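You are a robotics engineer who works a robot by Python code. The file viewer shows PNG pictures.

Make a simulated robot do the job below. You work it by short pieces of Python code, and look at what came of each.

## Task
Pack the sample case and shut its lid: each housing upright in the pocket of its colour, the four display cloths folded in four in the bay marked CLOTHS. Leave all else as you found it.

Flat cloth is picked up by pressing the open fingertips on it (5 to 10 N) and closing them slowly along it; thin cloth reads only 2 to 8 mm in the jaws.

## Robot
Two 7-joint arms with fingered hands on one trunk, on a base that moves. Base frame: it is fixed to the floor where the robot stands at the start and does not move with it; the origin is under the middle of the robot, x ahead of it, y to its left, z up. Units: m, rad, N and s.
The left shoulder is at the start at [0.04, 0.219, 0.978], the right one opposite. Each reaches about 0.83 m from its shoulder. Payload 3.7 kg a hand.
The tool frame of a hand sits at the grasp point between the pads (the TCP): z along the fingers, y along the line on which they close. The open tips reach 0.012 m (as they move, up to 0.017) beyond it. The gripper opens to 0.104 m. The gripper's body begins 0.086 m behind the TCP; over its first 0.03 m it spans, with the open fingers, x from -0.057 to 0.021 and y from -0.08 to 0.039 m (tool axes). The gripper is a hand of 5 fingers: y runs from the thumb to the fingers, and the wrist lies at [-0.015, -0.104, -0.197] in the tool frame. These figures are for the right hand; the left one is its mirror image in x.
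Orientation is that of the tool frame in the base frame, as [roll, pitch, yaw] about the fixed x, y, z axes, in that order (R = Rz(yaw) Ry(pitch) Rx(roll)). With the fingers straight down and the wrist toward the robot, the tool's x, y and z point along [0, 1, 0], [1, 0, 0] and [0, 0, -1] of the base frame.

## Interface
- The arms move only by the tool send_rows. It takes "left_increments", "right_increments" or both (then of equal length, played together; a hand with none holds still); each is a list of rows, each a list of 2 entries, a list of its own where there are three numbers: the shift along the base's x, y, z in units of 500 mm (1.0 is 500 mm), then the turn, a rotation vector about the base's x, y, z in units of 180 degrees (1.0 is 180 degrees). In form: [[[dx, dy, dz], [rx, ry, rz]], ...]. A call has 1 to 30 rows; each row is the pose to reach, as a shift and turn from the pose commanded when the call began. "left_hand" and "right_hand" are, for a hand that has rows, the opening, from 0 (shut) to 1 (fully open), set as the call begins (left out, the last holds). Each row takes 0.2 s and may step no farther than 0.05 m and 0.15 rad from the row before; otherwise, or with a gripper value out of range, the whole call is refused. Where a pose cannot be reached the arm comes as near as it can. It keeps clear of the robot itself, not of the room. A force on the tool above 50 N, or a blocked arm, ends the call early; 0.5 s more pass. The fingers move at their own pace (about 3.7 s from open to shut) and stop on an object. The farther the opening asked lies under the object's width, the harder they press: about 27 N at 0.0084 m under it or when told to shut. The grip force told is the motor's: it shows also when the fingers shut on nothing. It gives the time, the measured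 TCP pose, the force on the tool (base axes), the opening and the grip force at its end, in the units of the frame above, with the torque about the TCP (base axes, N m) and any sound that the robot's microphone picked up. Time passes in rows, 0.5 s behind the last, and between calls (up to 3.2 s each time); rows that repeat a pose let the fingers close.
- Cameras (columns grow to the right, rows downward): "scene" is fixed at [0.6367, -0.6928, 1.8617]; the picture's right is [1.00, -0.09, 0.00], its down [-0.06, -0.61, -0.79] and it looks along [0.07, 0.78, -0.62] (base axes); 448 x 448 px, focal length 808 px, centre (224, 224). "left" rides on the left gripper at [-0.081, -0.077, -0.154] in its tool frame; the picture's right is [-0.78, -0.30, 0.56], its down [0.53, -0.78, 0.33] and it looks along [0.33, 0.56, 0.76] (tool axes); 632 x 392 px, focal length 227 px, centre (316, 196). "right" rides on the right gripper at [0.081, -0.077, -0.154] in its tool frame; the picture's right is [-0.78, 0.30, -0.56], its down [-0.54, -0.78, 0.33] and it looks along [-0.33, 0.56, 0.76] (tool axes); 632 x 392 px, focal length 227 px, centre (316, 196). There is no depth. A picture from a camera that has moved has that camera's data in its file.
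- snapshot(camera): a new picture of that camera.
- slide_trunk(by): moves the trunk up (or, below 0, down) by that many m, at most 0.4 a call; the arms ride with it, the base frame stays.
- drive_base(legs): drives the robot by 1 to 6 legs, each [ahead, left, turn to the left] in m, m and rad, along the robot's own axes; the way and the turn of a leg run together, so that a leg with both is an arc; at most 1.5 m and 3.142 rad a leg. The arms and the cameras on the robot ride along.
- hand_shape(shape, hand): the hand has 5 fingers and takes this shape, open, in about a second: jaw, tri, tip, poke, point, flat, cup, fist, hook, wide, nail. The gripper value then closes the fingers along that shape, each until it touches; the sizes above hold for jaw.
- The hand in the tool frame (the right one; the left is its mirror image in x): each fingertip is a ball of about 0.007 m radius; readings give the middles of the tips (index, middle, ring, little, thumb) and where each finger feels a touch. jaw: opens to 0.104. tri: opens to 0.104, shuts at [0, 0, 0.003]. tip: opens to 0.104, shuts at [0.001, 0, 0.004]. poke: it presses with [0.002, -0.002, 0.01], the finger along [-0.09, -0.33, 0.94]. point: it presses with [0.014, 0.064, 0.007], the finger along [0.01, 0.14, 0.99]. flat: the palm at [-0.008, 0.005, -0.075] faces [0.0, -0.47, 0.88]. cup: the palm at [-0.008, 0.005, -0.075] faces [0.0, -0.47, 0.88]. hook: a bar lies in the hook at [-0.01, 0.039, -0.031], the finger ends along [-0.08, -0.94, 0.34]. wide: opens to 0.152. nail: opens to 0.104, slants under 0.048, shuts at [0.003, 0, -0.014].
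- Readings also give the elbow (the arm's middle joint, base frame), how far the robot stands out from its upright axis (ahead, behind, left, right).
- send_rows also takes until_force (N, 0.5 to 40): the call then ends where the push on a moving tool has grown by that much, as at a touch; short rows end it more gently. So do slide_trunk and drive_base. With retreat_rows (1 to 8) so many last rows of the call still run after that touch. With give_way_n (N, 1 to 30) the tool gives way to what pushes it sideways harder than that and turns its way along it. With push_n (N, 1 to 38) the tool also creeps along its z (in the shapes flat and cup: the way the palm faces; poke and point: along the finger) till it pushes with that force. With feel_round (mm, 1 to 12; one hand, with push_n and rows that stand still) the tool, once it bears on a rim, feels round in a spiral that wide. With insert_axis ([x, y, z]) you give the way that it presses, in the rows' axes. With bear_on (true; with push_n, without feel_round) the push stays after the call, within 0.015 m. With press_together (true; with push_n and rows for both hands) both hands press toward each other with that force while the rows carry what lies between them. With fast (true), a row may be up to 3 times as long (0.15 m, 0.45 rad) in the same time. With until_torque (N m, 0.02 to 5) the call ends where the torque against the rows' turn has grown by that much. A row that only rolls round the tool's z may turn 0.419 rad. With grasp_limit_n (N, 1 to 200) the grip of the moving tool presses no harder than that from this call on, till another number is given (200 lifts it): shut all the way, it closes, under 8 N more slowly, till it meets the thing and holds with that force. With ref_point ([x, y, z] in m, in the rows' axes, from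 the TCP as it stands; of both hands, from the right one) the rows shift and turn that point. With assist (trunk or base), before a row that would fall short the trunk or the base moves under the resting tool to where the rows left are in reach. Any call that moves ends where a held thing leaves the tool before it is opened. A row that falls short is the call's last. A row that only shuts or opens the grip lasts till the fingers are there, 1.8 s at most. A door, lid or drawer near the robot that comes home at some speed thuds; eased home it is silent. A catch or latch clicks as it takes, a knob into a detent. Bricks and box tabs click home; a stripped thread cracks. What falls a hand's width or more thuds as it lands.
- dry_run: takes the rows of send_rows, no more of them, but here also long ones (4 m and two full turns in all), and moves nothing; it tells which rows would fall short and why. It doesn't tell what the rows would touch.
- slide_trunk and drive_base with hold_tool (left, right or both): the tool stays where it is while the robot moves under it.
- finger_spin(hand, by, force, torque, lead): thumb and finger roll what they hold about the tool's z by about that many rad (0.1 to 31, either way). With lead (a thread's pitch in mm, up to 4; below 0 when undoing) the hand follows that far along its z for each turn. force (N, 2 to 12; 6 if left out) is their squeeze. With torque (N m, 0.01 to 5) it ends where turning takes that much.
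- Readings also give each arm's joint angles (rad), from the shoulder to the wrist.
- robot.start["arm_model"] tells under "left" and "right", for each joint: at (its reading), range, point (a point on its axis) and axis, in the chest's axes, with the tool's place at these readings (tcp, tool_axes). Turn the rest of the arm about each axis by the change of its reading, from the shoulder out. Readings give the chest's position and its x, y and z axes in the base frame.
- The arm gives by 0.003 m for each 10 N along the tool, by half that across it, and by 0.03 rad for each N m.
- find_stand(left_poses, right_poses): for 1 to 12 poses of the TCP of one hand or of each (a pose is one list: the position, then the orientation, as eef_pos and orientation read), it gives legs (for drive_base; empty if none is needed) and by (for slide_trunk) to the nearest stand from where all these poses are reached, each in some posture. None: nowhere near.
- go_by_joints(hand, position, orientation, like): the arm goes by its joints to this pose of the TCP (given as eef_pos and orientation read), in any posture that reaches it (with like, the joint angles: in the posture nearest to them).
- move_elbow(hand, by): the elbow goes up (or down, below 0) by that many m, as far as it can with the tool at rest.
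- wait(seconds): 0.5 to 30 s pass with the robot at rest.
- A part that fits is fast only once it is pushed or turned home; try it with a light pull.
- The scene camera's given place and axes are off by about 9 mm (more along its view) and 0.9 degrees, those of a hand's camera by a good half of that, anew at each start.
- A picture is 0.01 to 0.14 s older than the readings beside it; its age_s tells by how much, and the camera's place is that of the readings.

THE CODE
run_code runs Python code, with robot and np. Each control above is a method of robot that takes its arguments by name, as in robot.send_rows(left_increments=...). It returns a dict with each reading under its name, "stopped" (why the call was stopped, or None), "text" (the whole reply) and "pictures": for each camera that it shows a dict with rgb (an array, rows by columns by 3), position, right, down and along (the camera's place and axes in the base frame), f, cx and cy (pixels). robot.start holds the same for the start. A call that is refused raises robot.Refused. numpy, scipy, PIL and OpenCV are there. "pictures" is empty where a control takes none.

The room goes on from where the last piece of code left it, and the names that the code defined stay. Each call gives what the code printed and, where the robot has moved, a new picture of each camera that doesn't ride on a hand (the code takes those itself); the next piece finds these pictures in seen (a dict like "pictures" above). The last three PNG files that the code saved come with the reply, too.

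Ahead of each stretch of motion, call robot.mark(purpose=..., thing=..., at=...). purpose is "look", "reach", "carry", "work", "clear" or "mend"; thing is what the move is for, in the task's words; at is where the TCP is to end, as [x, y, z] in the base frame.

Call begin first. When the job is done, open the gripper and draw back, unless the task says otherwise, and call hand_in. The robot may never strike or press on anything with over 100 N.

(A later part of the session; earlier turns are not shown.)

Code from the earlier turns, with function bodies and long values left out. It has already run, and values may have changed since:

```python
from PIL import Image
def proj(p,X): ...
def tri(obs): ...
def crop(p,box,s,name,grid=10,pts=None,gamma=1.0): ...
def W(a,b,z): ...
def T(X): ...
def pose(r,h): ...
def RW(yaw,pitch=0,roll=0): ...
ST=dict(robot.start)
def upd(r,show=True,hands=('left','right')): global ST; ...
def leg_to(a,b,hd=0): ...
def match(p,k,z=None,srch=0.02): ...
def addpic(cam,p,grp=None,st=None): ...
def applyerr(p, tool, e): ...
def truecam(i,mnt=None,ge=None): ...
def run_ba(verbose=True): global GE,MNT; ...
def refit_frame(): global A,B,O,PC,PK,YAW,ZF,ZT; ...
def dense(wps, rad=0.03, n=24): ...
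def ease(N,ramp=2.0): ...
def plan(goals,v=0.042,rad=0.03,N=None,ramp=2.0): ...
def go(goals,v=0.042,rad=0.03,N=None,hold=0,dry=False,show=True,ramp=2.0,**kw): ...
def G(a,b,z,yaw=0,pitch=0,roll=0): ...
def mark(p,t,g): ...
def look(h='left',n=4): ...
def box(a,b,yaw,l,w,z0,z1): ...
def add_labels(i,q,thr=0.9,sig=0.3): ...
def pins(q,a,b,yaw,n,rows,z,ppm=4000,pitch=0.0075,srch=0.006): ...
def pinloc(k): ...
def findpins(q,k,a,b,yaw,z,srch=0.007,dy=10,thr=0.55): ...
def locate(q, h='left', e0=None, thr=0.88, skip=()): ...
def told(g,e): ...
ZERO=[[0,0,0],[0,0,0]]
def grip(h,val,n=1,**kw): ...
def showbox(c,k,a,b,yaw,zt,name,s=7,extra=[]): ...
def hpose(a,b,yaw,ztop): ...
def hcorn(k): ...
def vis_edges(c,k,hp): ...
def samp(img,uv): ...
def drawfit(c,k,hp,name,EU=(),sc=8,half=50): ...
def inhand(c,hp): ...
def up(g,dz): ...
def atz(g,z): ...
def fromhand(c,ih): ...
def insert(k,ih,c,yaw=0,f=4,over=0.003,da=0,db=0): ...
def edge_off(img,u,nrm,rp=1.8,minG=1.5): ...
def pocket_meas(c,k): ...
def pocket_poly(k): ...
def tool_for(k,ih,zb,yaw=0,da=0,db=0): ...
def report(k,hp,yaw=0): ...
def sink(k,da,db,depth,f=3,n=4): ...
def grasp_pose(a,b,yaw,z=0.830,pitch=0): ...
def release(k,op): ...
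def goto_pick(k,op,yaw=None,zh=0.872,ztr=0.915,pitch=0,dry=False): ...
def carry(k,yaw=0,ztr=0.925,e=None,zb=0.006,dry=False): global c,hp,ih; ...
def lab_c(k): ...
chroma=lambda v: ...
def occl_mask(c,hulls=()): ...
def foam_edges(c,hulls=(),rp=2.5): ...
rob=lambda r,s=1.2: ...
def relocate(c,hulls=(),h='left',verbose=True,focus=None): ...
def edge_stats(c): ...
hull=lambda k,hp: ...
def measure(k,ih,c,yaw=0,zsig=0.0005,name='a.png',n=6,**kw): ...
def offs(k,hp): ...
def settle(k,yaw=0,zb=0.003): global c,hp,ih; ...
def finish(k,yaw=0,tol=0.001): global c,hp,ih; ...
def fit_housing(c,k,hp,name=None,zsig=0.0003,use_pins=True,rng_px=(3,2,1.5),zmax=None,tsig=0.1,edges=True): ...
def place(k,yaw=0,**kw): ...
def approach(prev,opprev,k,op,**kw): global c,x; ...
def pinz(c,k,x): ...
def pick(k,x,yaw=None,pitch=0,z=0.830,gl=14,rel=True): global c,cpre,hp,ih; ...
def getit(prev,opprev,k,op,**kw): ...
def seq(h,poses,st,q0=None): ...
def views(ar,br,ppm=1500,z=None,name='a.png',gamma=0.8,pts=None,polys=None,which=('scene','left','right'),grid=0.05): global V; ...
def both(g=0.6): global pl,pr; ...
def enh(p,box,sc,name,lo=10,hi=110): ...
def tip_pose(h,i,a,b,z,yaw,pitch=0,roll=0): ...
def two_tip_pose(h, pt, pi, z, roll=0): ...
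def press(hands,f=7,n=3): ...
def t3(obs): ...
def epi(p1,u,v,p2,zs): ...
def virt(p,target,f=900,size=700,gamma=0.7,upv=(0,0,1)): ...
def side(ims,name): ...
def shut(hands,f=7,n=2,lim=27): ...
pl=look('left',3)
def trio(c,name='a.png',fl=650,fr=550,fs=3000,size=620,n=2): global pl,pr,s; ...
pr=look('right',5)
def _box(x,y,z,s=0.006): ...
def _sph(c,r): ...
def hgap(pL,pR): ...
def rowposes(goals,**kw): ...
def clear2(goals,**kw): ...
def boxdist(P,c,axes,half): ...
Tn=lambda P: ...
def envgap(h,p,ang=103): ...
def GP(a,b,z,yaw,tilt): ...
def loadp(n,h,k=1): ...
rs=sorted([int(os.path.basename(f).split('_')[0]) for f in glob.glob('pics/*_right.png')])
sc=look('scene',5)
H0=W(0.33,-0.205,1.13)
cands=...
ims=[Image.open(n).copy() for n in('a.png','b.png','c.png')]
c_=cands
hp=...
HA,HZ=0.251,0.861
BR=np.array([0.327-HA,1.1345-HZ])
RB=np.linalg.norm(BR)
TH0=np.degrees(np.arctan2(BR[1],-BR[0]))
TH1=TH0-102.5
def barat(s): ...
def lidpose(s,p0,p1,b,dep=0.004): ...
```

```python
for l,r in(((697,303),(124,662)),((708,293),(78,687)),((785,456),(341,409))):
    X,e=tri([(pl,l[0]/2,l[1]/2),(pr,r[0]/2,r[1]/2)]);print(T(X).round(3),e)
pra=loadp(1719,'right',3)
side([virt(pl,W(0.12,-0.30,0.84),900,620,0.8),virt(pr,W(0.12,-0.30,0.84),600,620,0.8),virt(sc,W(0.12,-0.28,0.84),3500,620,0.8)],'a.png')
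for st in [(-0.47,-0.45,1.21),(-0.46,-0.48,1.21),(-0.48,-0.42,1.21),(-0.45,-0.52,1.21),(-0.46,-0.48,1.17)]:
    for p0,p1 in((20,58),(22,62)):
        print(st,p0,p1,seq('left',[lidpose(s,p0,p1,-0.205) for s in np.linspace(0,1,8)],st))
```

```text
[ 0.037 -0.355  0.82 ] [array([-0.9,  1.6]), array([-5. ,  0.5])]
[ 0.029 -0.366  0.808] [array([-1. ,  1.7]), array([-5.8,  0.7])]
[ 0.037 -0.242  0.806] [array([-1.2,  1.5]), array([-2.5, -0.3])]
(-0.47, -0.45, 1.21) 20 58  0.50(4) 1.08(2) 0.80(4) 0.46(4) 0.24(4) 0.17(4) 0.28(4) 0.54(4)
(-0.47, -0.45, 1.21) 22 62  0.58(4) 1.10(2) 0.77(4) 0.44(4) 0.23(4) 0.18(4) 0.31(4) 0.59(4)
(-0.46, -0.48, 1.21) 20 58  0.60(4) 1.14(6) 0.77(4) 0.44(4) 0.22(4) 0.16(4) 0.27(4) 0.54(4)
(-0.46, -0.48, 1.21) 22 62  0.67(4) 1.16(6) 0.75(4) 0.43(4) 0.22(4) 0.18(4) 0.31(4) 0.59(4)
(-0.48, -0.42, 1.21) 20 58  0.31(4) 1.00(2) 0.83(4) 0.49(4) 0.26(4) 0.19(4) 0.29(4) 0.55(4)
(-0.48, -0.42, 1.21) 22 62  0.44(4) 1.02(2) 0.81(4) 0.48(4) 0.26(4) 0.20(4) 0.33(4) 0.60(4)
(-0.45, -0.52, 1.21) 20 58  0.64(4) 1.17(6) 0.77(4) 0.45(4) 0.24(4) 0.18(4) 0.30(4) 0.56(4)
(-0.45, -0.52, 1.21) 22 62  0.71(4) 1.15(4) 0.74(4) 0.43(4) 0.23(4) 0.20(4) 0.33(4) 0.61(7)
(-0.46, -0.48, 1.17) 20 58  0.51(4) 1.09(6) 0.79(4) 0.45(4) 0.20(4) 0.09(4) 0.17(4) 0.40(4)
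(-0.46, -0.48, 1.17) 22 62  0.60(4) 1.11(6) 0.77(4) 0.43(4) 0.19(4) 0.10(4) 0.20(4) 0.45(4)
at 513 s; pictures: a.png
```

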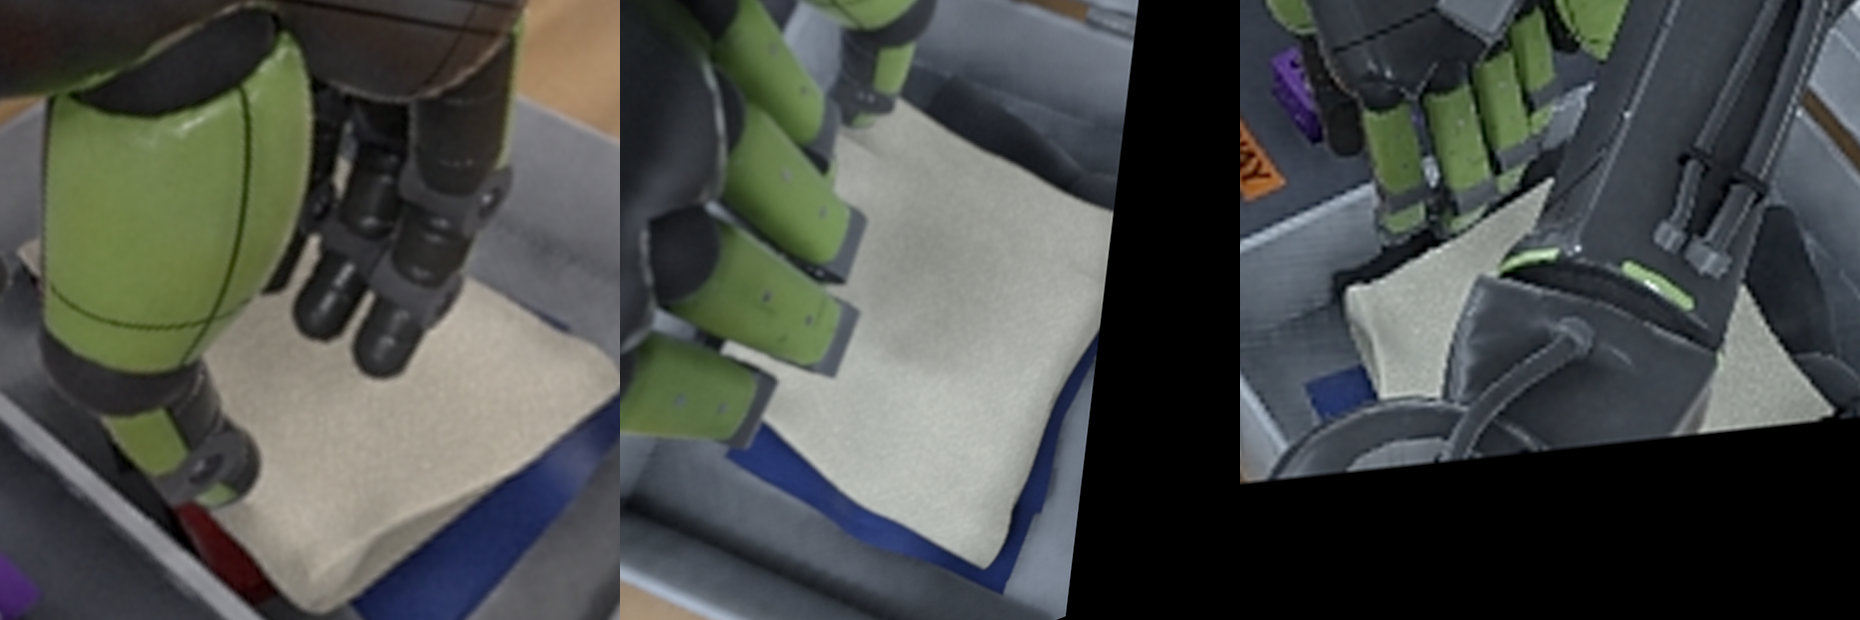

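```python
mark('clear','display cloths',G(0.158,-0.237,1.025,90))
upd(robot.slide_trunk(by=0.12))
mark('reach','lid',G(0.02,-0.32,1.025,-90))
upd(robot.drive_base(legs=[leg_to(-0.465,-0.46)]))
both(0.7)
BB=-0.212
def LP(s,dep=0.004,p0=22,p1=60):
    a,b,z,y,p=lidpose(s,p0,p1,BB,dep);return G(a,b,z,0,p)
pre=LP(0,-0.045)
goals={'left':[G(0.03,-0.27,1.06,-80),G(0.17,-0.215,1.175,-30,12),pre],'right':[G(0.125,-0.38,1.02,88),G(0.10,-0.52,1.01,75),G(0.03,-0.61,1.0,65,5)]}
clear2(goals)
o=rowposes(goals)
for h in o: print(h,[envgap(h,p) for p in o[h]])
go(goals,dry=True);
```

```text
t=514.8 stopped=None base [-0.4146 -0.3782] 0.12 chest z 1.2103
  left [ 0.0707 -0.237   1.0243] [-90.2   0.   -0.3] F [-0.3, -0.1, -0.8] gap 0.0293 grip 0.0 jaw q [ 1.37  0.76 -1.23  1.57  1.89 -1.32 -0.82] elb [-0.14  0.05  1.17]
  right [ 0.1584 -0.2362  1.0247] [89.9  0.1 -0.1] F [0.1, -0.3, -0.2] gap 0.0282 grip 0.1 jaw q [ 1.57 -0.18 -1.46  0.53  1.99 -1.21 -0.95] elb [-0.07 -0.52  1.21]
t=516.6 stopped=None base [-0.4655 -0.4571] 0.01 chest z 1.2104
  left [ 0.0191 -0.3224  1.025 ] [-90.3  -0.1  -0.2] F [0.0, 0.3, -0.3] gap 0.0288 grip 0.1 jaw q [ 1.37  0.76 -1.23  1.57  1.89 -1.32 -0.82] elb [-0.19 -0.03  1.17]
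  right [ 0.1066 -0.3214  1.0254] [89.8  0.3 -0.2] F [0.1, -0.1, -0.2] gap 0.0282 grip 0.0 jaw q [ 1.57 -0.17 -1.46  0.53  1.99 -1.21 -0.95] elb [-0.12 -0.6   1.21]
[4, 3, 1, 7, 27, 60, 102, 148, 196, 245, 276, 279, 291, 304, 309]
left [(206, 159), (199, 177), (184, 196), (162, 210), (142, 225), (123, 239), (105, 253), (92, 268), (87, 283), (83, 291), (77, 289), (71, 287), (67, 285), (56, 284), (53, 284)]
right [(121, 154), (115, 152), (107, 150), (103, 148), (104, 146), (105, 145), (107, 143), (110, 141), (121, 143), (139, 148), (161, 155), (184, 164), (208, 175), (226, 184), (232, 188)]
15 rows: every row is in reach
left fingertips at the last pose, as now bent (base frame): [[1.011, 0.226, 1.18], [1.006, 0.242, 1.18], [1.0, 0.258, 1.184], [0.994, 0.271, 1.196], [0.971, 0.22, 1.165]]
right fingertips at the last pose, as now bent (base frame): [[0.837, -0.217, 0.997], [0.854, -0.219, 0.997], [0.871, -0.221, 1.001], [0.886, -0.223, 1.013], [0.838, -0.26, 0.995]]
at 517 s; pictures: scene, a.png, b.png
```

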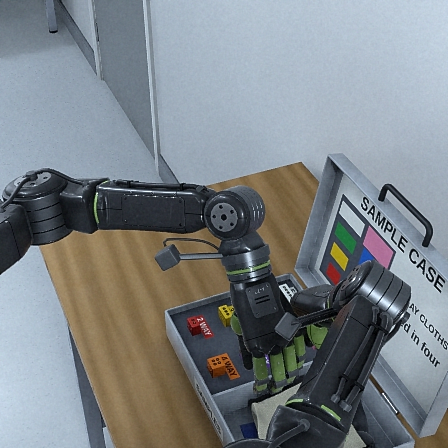

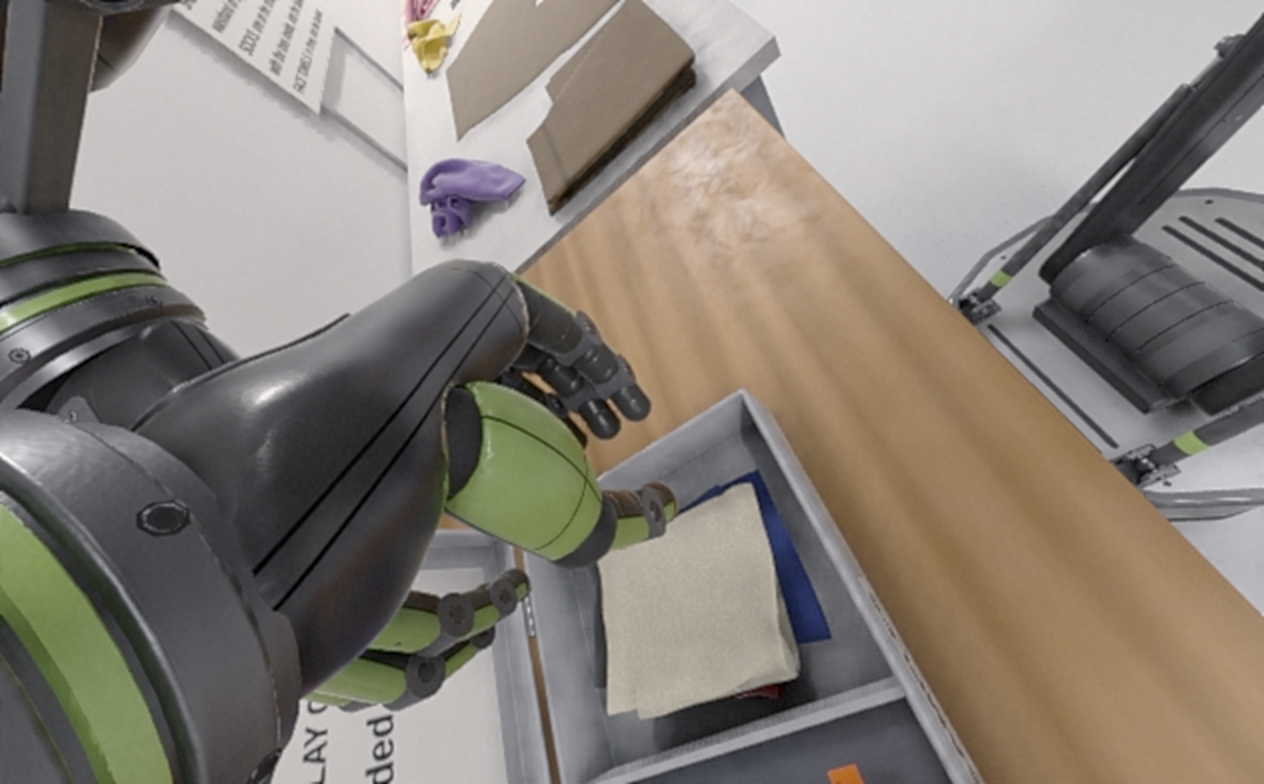

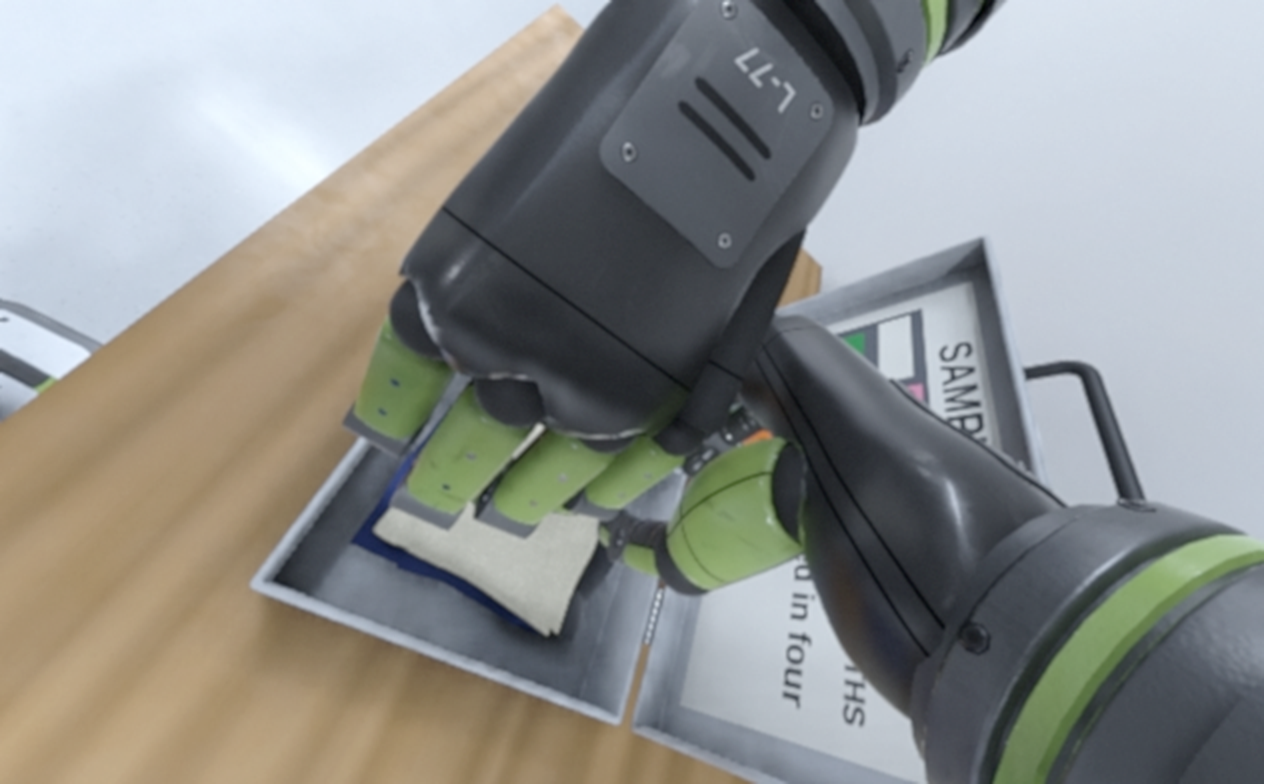

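```python
goals={'left':[G(0.0,-0.275,1.03,-88),G(0.04,-0.225,1.08,-70),G(0.18,-0.212,1.18,-28,12),pre],'right':[G(0.135,-0.36,1.025,89),G(0.11,-0.52,1.01,78),G(0.03,-0.61,1.0,65,5)]}
clear2(goals,rad=0.025)
o=rowposes(goals,rad=0.025)
gaps=[hgap(l,r) for l,r in zip(o['left'],o['right'])]
assert min(gaps)>0.006
mark('reach','lid handle',pre)
go(goals,rad=0.025,left_hand=0.38)
both(0.7)
sc=look('scene',4)
X=W(0.327,-0.212,1.1345)
side([virt(pl,X,900,620,0.8),virt(pr,X,1500,620,0.8),virt(sc,X,4000,620,0.8)],'c.png')
```

```text
[12, 32, 32, 30, 60, 72, 96, 130, 169, 211, 255, 284, 285, 294, 305, 309]
t=520.7 stopped=None base [-0.4655 -0.4569] 0.01 chest z 1.2099
  left [ 0.3104 -0.2126  1.1759] [-0.2 22.   0. ] F [-0.3, 0.3, -0.2] gap 0.0385 grip 0.2 jaw q [ 1.67  0.45 -1.33  0.82  1.04 -0.88  0.45] elb [-0.14 -0.12  1.25]
  right [ 0.0302 -0.6106  0.9993] [65.2  4.9  0. ] F [0.3, -0.5, -0.2] gap 0.0282 grip 0.1 jaw q [ 1.48  0.96 -1.51  1.76  1.8  -0.88 -0.44] elb [-0.23 -0.92  1.19]
    left joints allow a turn about the tool's z of : [0.524, -0.873]
    right joints allow a turn about the tool's z of : [3.142, -2.618]
at 521 s; pictures: scene, a.png, b.png, c.png
```

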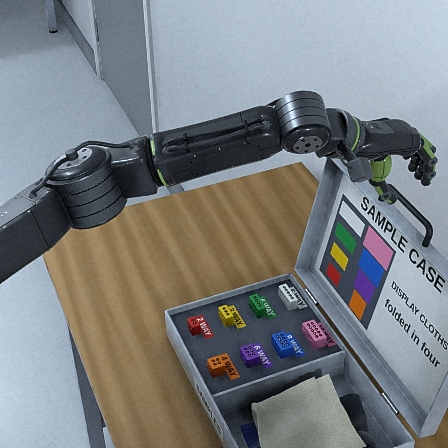

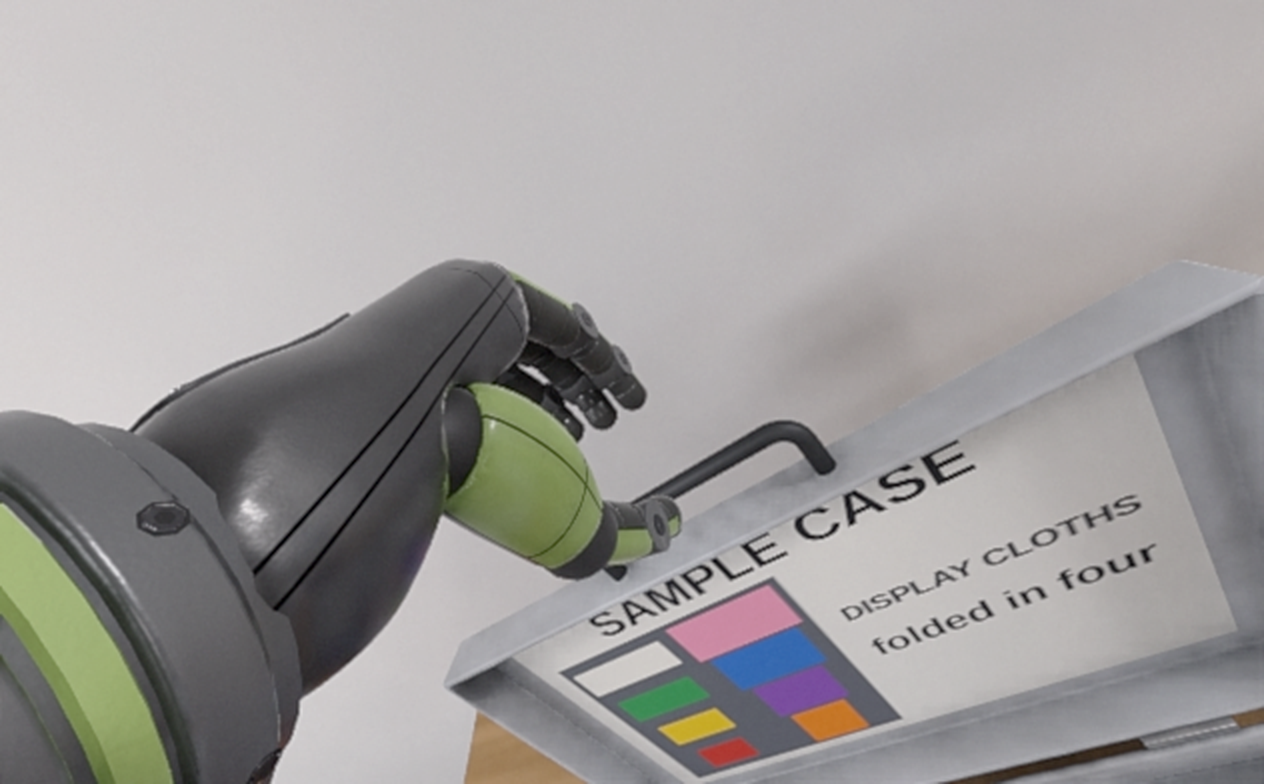

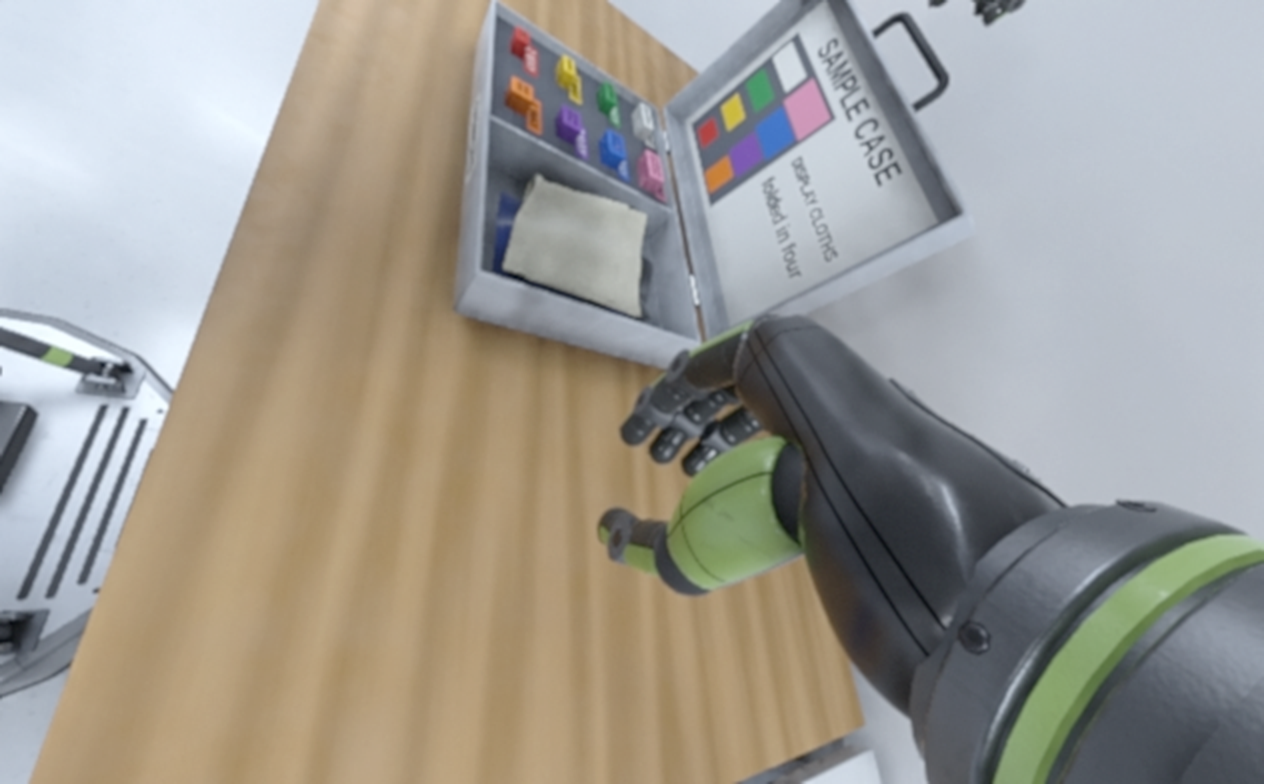

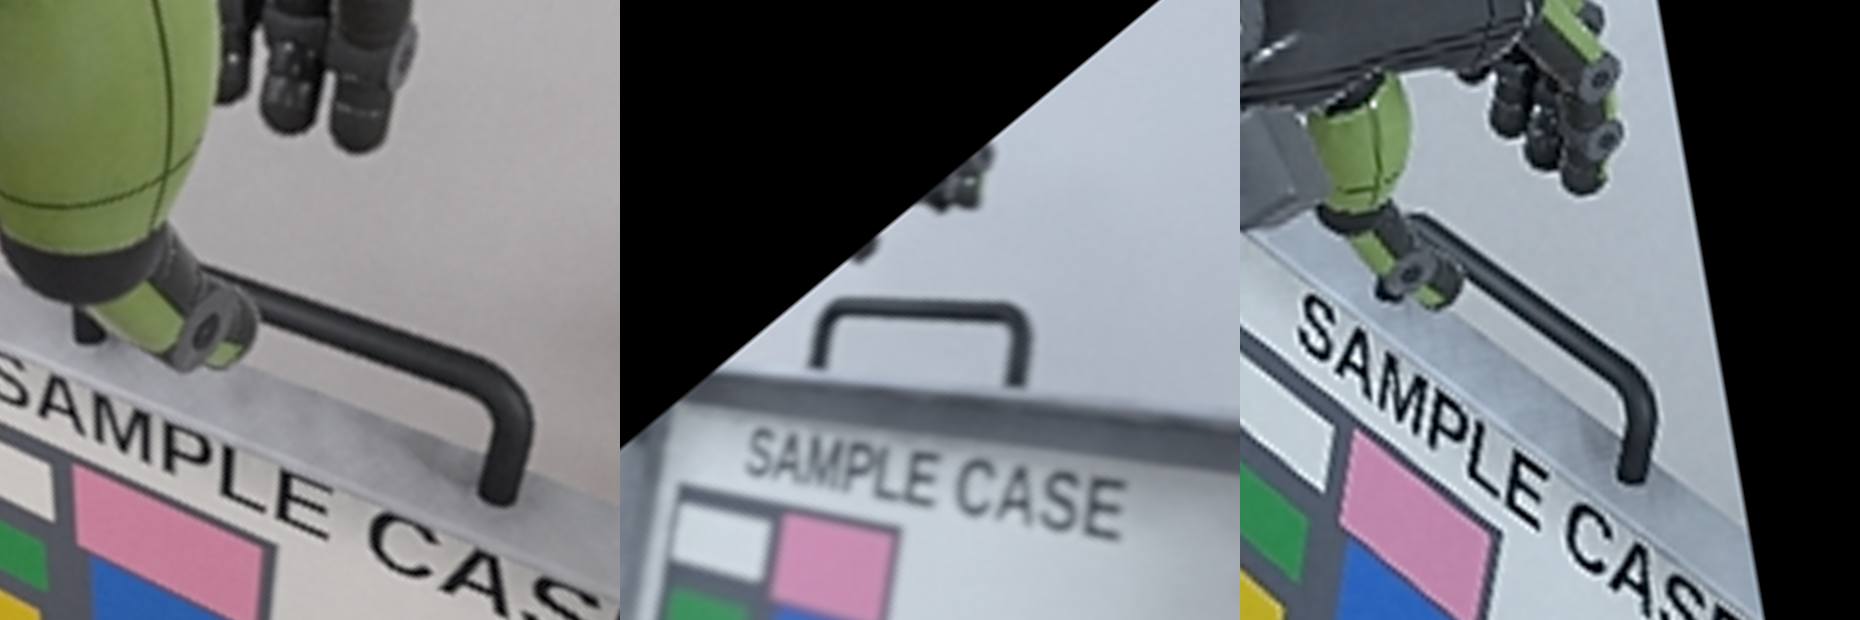

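```python
OFF=W(-0.001,0,-0.0015)-W(0,0,0)
g0=LP(0,0.004);g0=(g0[0]+OFF,g0[1])
mark('reach','lid handle',g0)
go({'left':[g0]},v=0.012,left_hand=0.23,until_force=4)
both(0.7);sc=look('scene',3)
side([virt(pl,X,1100,620,0.8),virt(pr,X,2000,620,0.8),virt(sc,X,5000,620,0.8)],'c.png')
print(ST['left_touch'] if 'left_touch' in ST else None)
```

```text
t=524.1 stopped=None base [-0.4655 -0.4569] 0.01 chest z 1.21
  left [ 0.3269 -0.2105  1.1301] [ 0.4 22.   0. ] F [-0.4, 0.2, -0.4] gap 0.0262 grip 0.1 jaw q [ 1.6   0.41 -1.32  0.72  1.01 -0.79  0.43] elb [-0.13 -0.13  1.22]
    left joints allow a turn about the tool's z of : [0.349, -0.698]
[None, None, None, None, [-0.0032, -0.0351, 0.0125]]
at 524 s; pictures: scene, a.png, b.png, c.png
```

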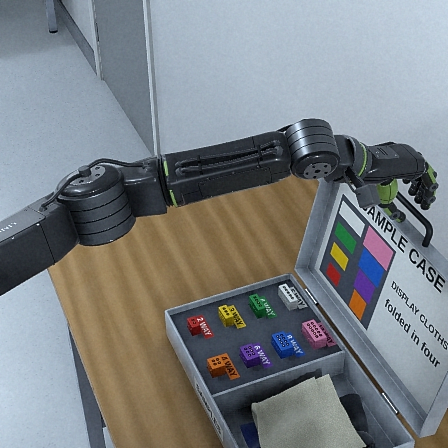

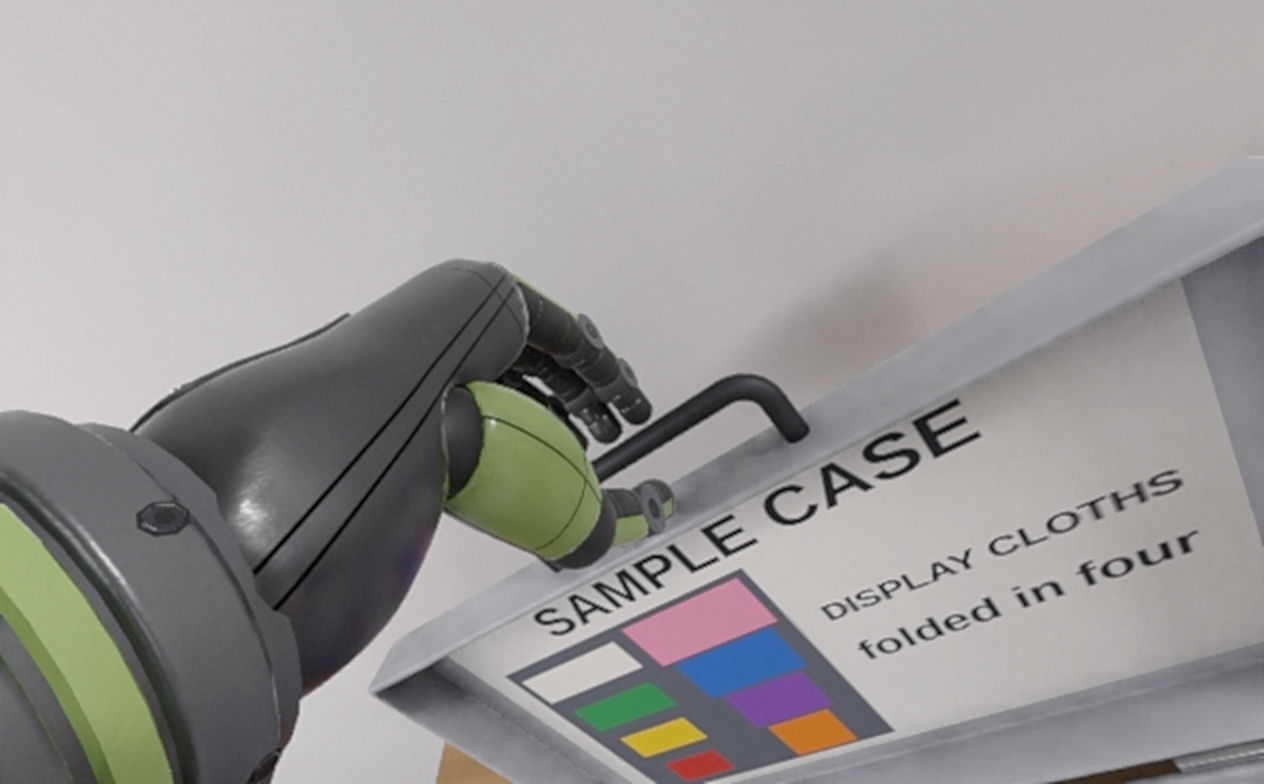

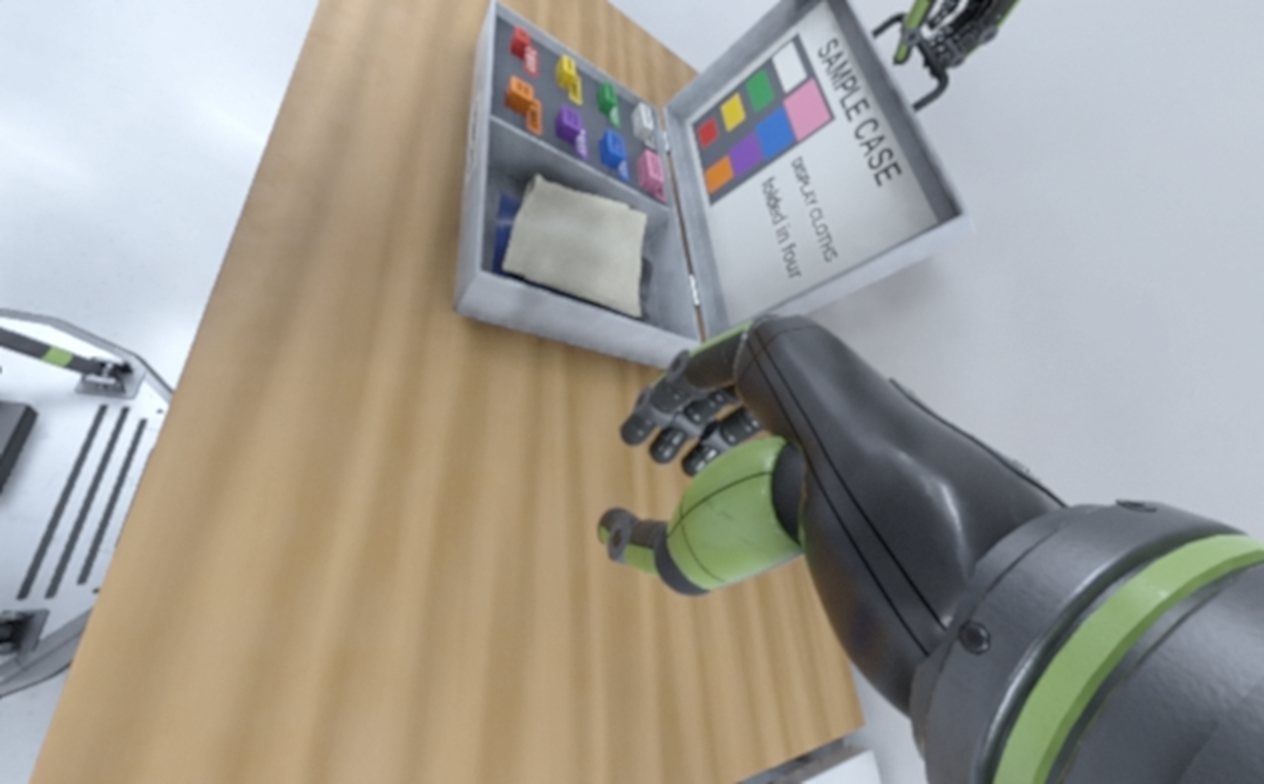

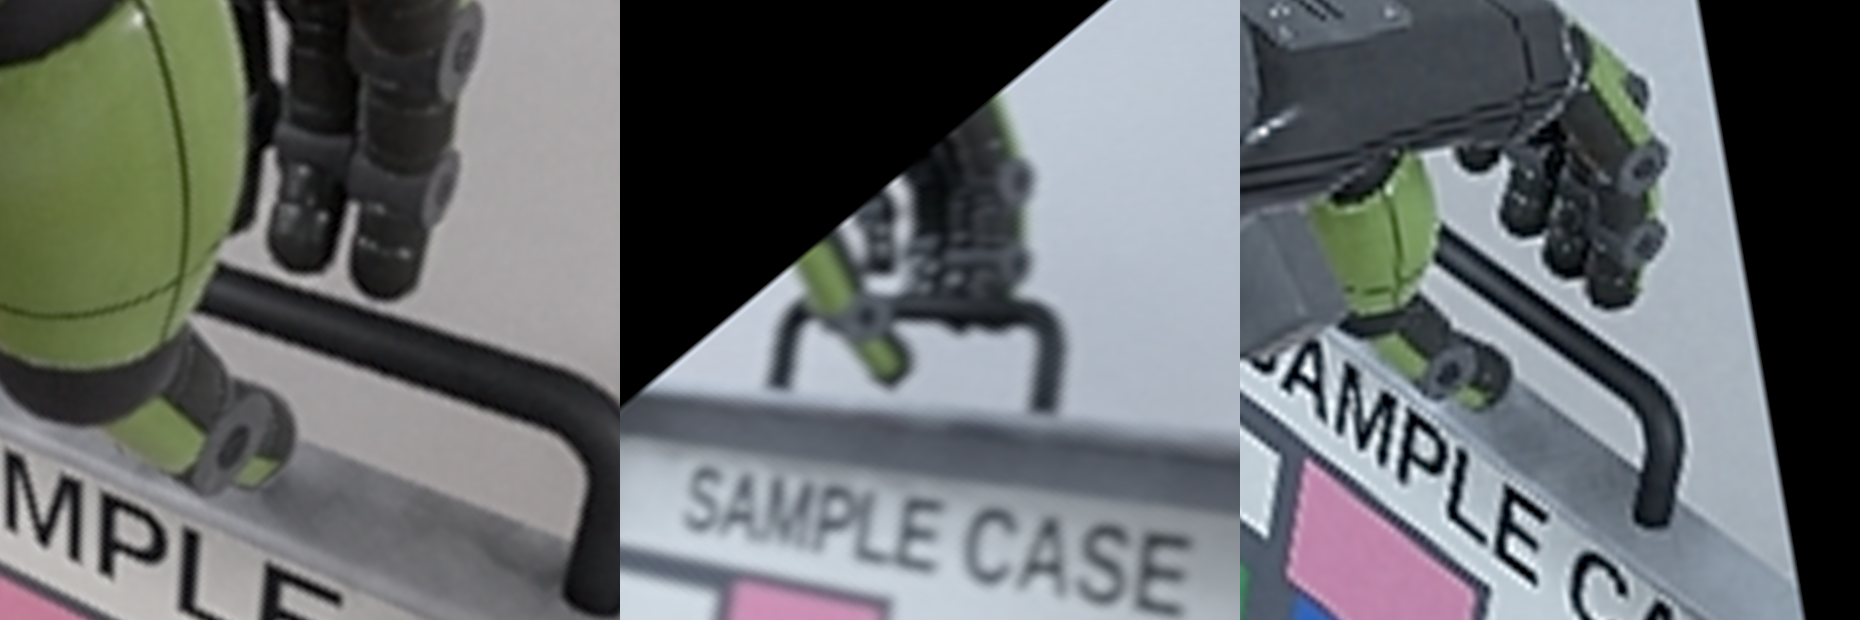

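```python
mark('work','lid handle',g0)
r=upd(robot.send_rows(left_increments=[ZERO],left_hand=0,grasp_limit_n=10),hands=['left'])
print(ST['left_fingertips'],r.get('left_touch'))
def arc(s0,s1,n,dep=0.004):
    return [(LP(s,dep)[0]+OFF,LP(s,dep)[1]) for s in np.linspace(s0,s1,n)[1:]]
go({'left':arc(0,1,25)},v=0.024,rad=0.01,dry=True)
both(0.7);sc=look('scene',3)
side([virt(pl,X,1100,620,0.8),virt(pr,X,2000,620,0.8),virt(sc,X,5000,620,0.8)],'c.png')
```

```text
t=526.6 stopped=None base [-0.4655 -0.4569] 0.01 chest z 1.2098
  left [ 0.3273 -0.211   1.1287] [ 0.1 21.9  0.1] F [-1.1, -0.6, -0.2] gap 0.0007 grip 9.7 jaw q [ 1.6   0.41 -1.32  0.72  1.02 -0.79  0.43] elb [-0.13 -0.13  1.22]
    left_mean force : [-0.18, 0.0, -0.32]
    left_touch : [[-0.0056, 0.0014, -0.003], [0.01, -0.0003, -0.0026], [0.027, 0.0012, -0.0029], [0.0425, 0.0023, -0.0101], [-0.0007, -0.0073, -0.0055]]
    right_mean force : [0.21, -0.36, -0.22]
    left joints allow a turn about the tool's z of : [0.349, -0.698]
[[-0.0051, 0.0029, 0.0031], [0.0103, 0.0015, 0.0027], [0.0274, 0.0048, 0.0015], [0.0439, 0.0056, -0.0119], [-0.0005, -0.0101, 0.0032]] [[-0.0056, 0.0014, -0.003], [0.01, -0.0003, -0.0026], [0.027, 0.0012, -0.0029], [0.0425, 0.0023, -0.0101], [-0.0007, -0.0073, -0.0055]]
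24 rows: every row is in reach
left fingertips at the last pose, as now bent (base frame): [[0.67, 0.12, 0.874], [0.665, 0.134, 0.873], [0.659, 0.15, 0.876], [0.645, 0.162, 0.884], [0.662, 0.123, 0.863]]
at 527 s; pictures: scene, a.png, b.png, c.png
```

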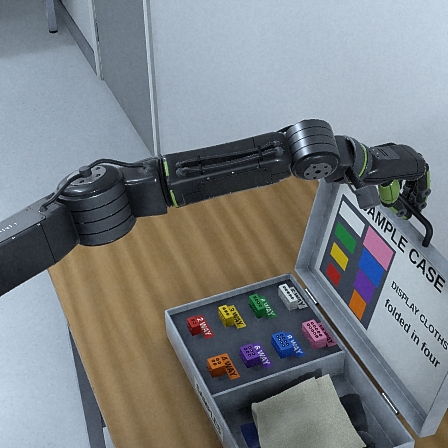

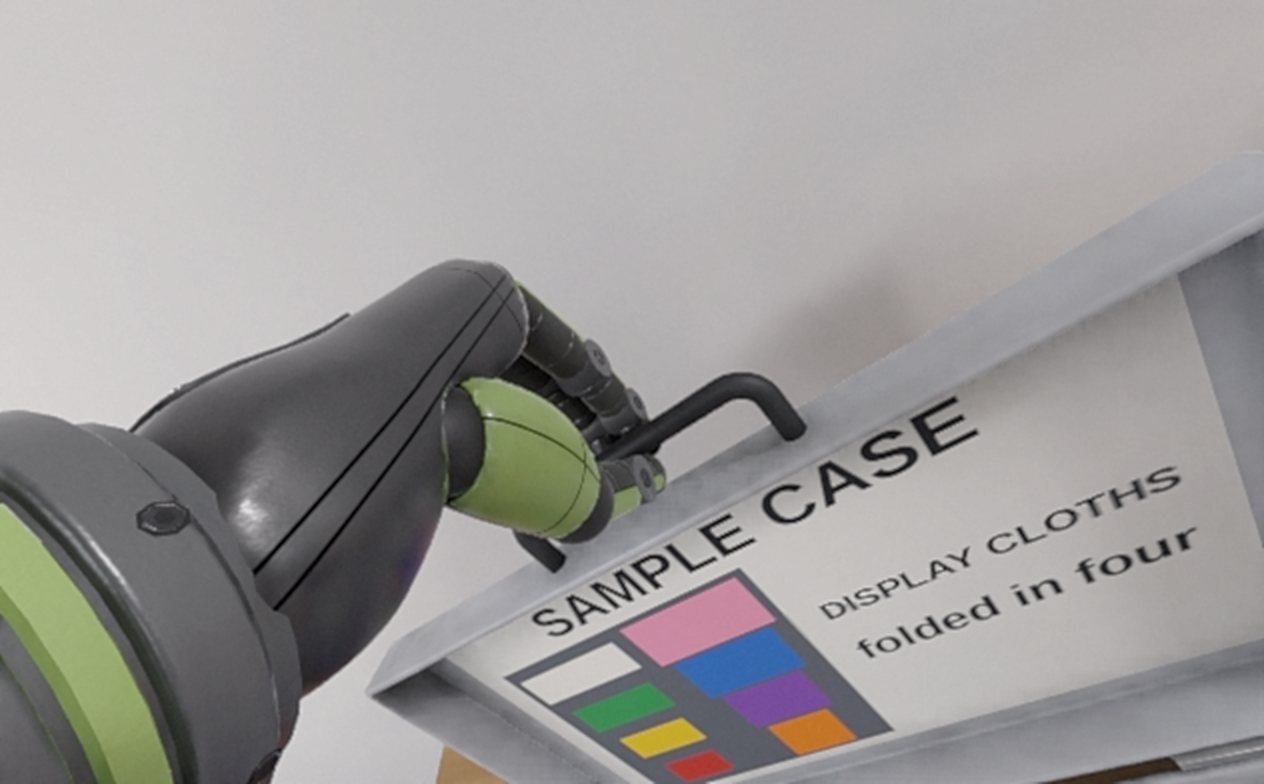

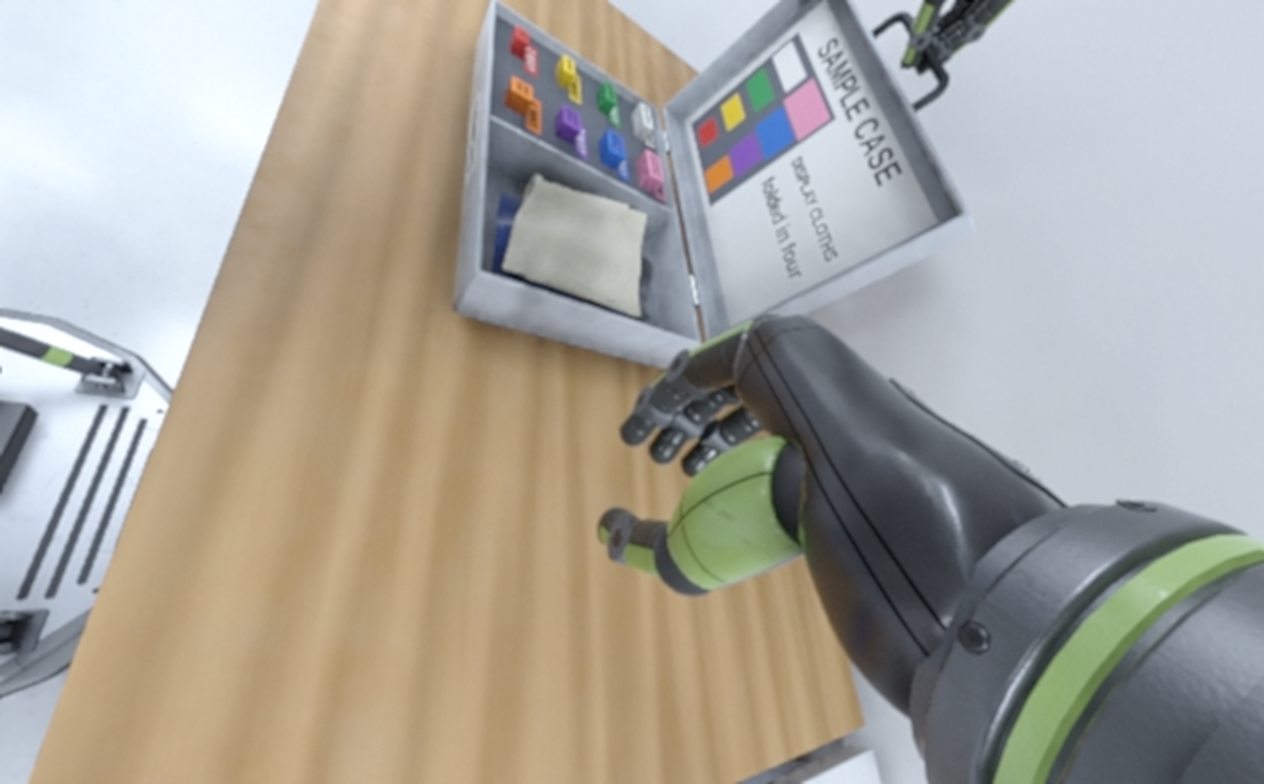

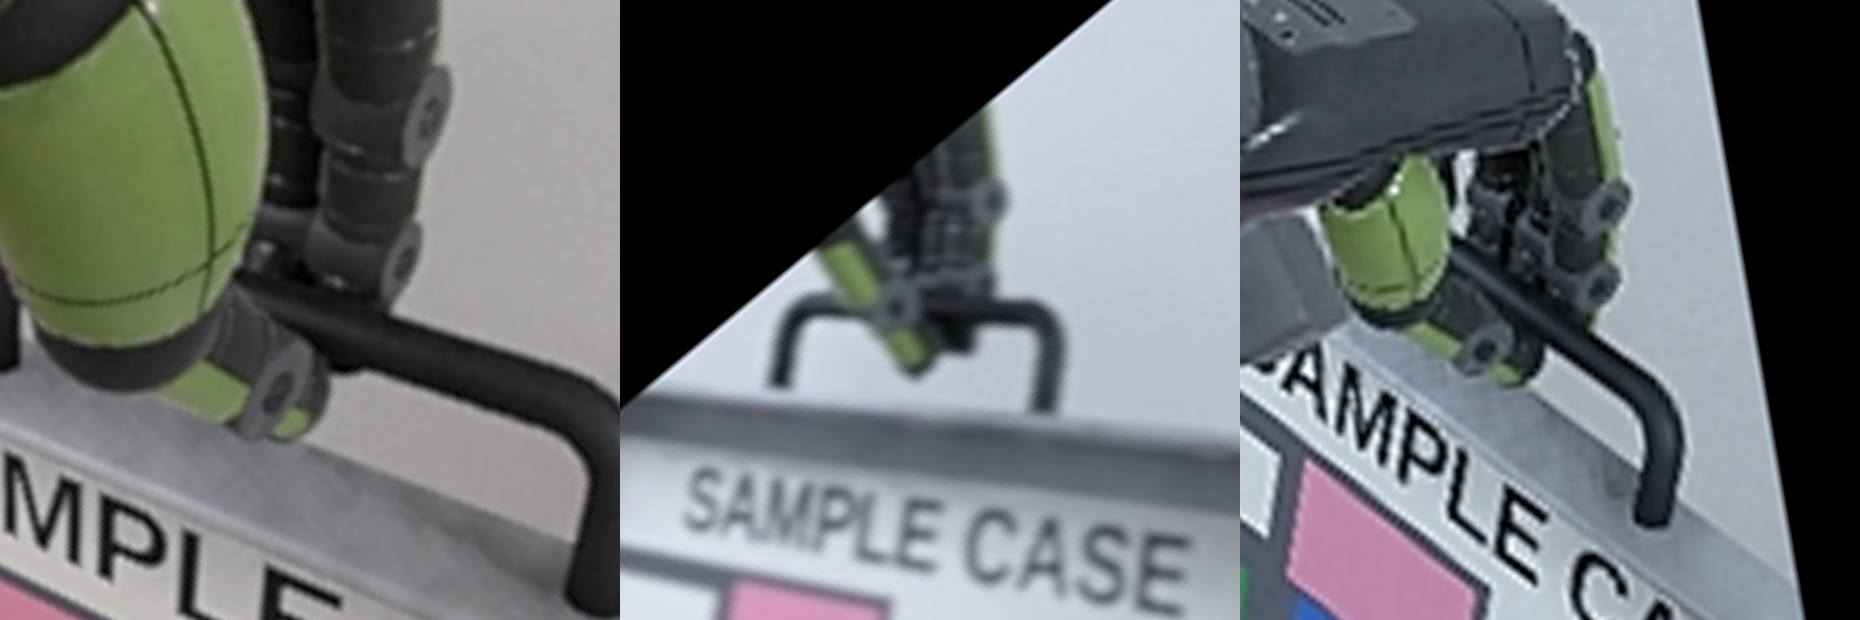

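```python
HA,HZ=0.249,0.861
BT=np.array([0,-0.003,-0.008])
p_,R_=pose(ST,'left');bar0=T(p_+R_@BT);print(bar0)
rel=np.array([bar0[0]-HA,bar0[2]-HZ]);RB=np.linalg.norm(rel);TH0=np.degrees(np.arctan2(rel[1],-rel[0]));TH1=3.0
print(RB,TH0)
def LQ(s,dr=0.0015):
    t=np.radians(TH0+(TH1-TH0)*s);r=RB-dr*min(1,s*5);Rm=RW(0,22+38*min(s,1))
    return (W(HA-r*np.cos(t),bar0[1],HZ+r*np.sin(t))-Rm@BT,Rm)
mark('work','lid',LQ(1))
r=go({'left':[LQ(s) for s in np.linspace(0,0.55,15)[1:]]},v=0.022,rad=0.01)
print(ST['left_fingertips'],r.get('left_touch'))
both(0.7)
```

```text
[ 0.32149944 -0.21105296  1.13500161]
0.2834308624209165 104.82053938975345
t=530.1 stopped=None base [-0.4654 -0.4569] 0.01 chest z 1.2093
  left [ 0.0704 -0.2099  1.0703] [-0.4 42.7  0.3] F [0.6, 1.6, -2.6] gap 0.0004 grip 10.1 jaw q [ 1.19  1.2  -1.39  2.27 -0.04 -1.06  1.52] elb [-0.3   0.05  1.16]
    left_touch : [None, [0.0088, -0.0019, -0.0023], [0.0279, 0.0002, -0.0049], [0.0434, 0.0008, -0.0115], [0.0002, -0.0069, -0.0056]]
    left joints allow a turn about the tool's z of : [0.873, -1.571]
[[-0.0046, 0.0026, 0.003], [0.0112, 0.0005, 0.0022], [0.027, 0.0036, 0.0], [0.0431, 0.0043, -0.0117], [-0.0004, -0.0089, 0.0015]] [None, [0.0088, -0.0019, -0.0023], [0.0279, 0.0002, -0.0049], [0.0434, 0.0008, -0.0115], [0.0002, -0.0069, -0.0056]]
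at 530 s; pictures: scene, a.png, b.png
```

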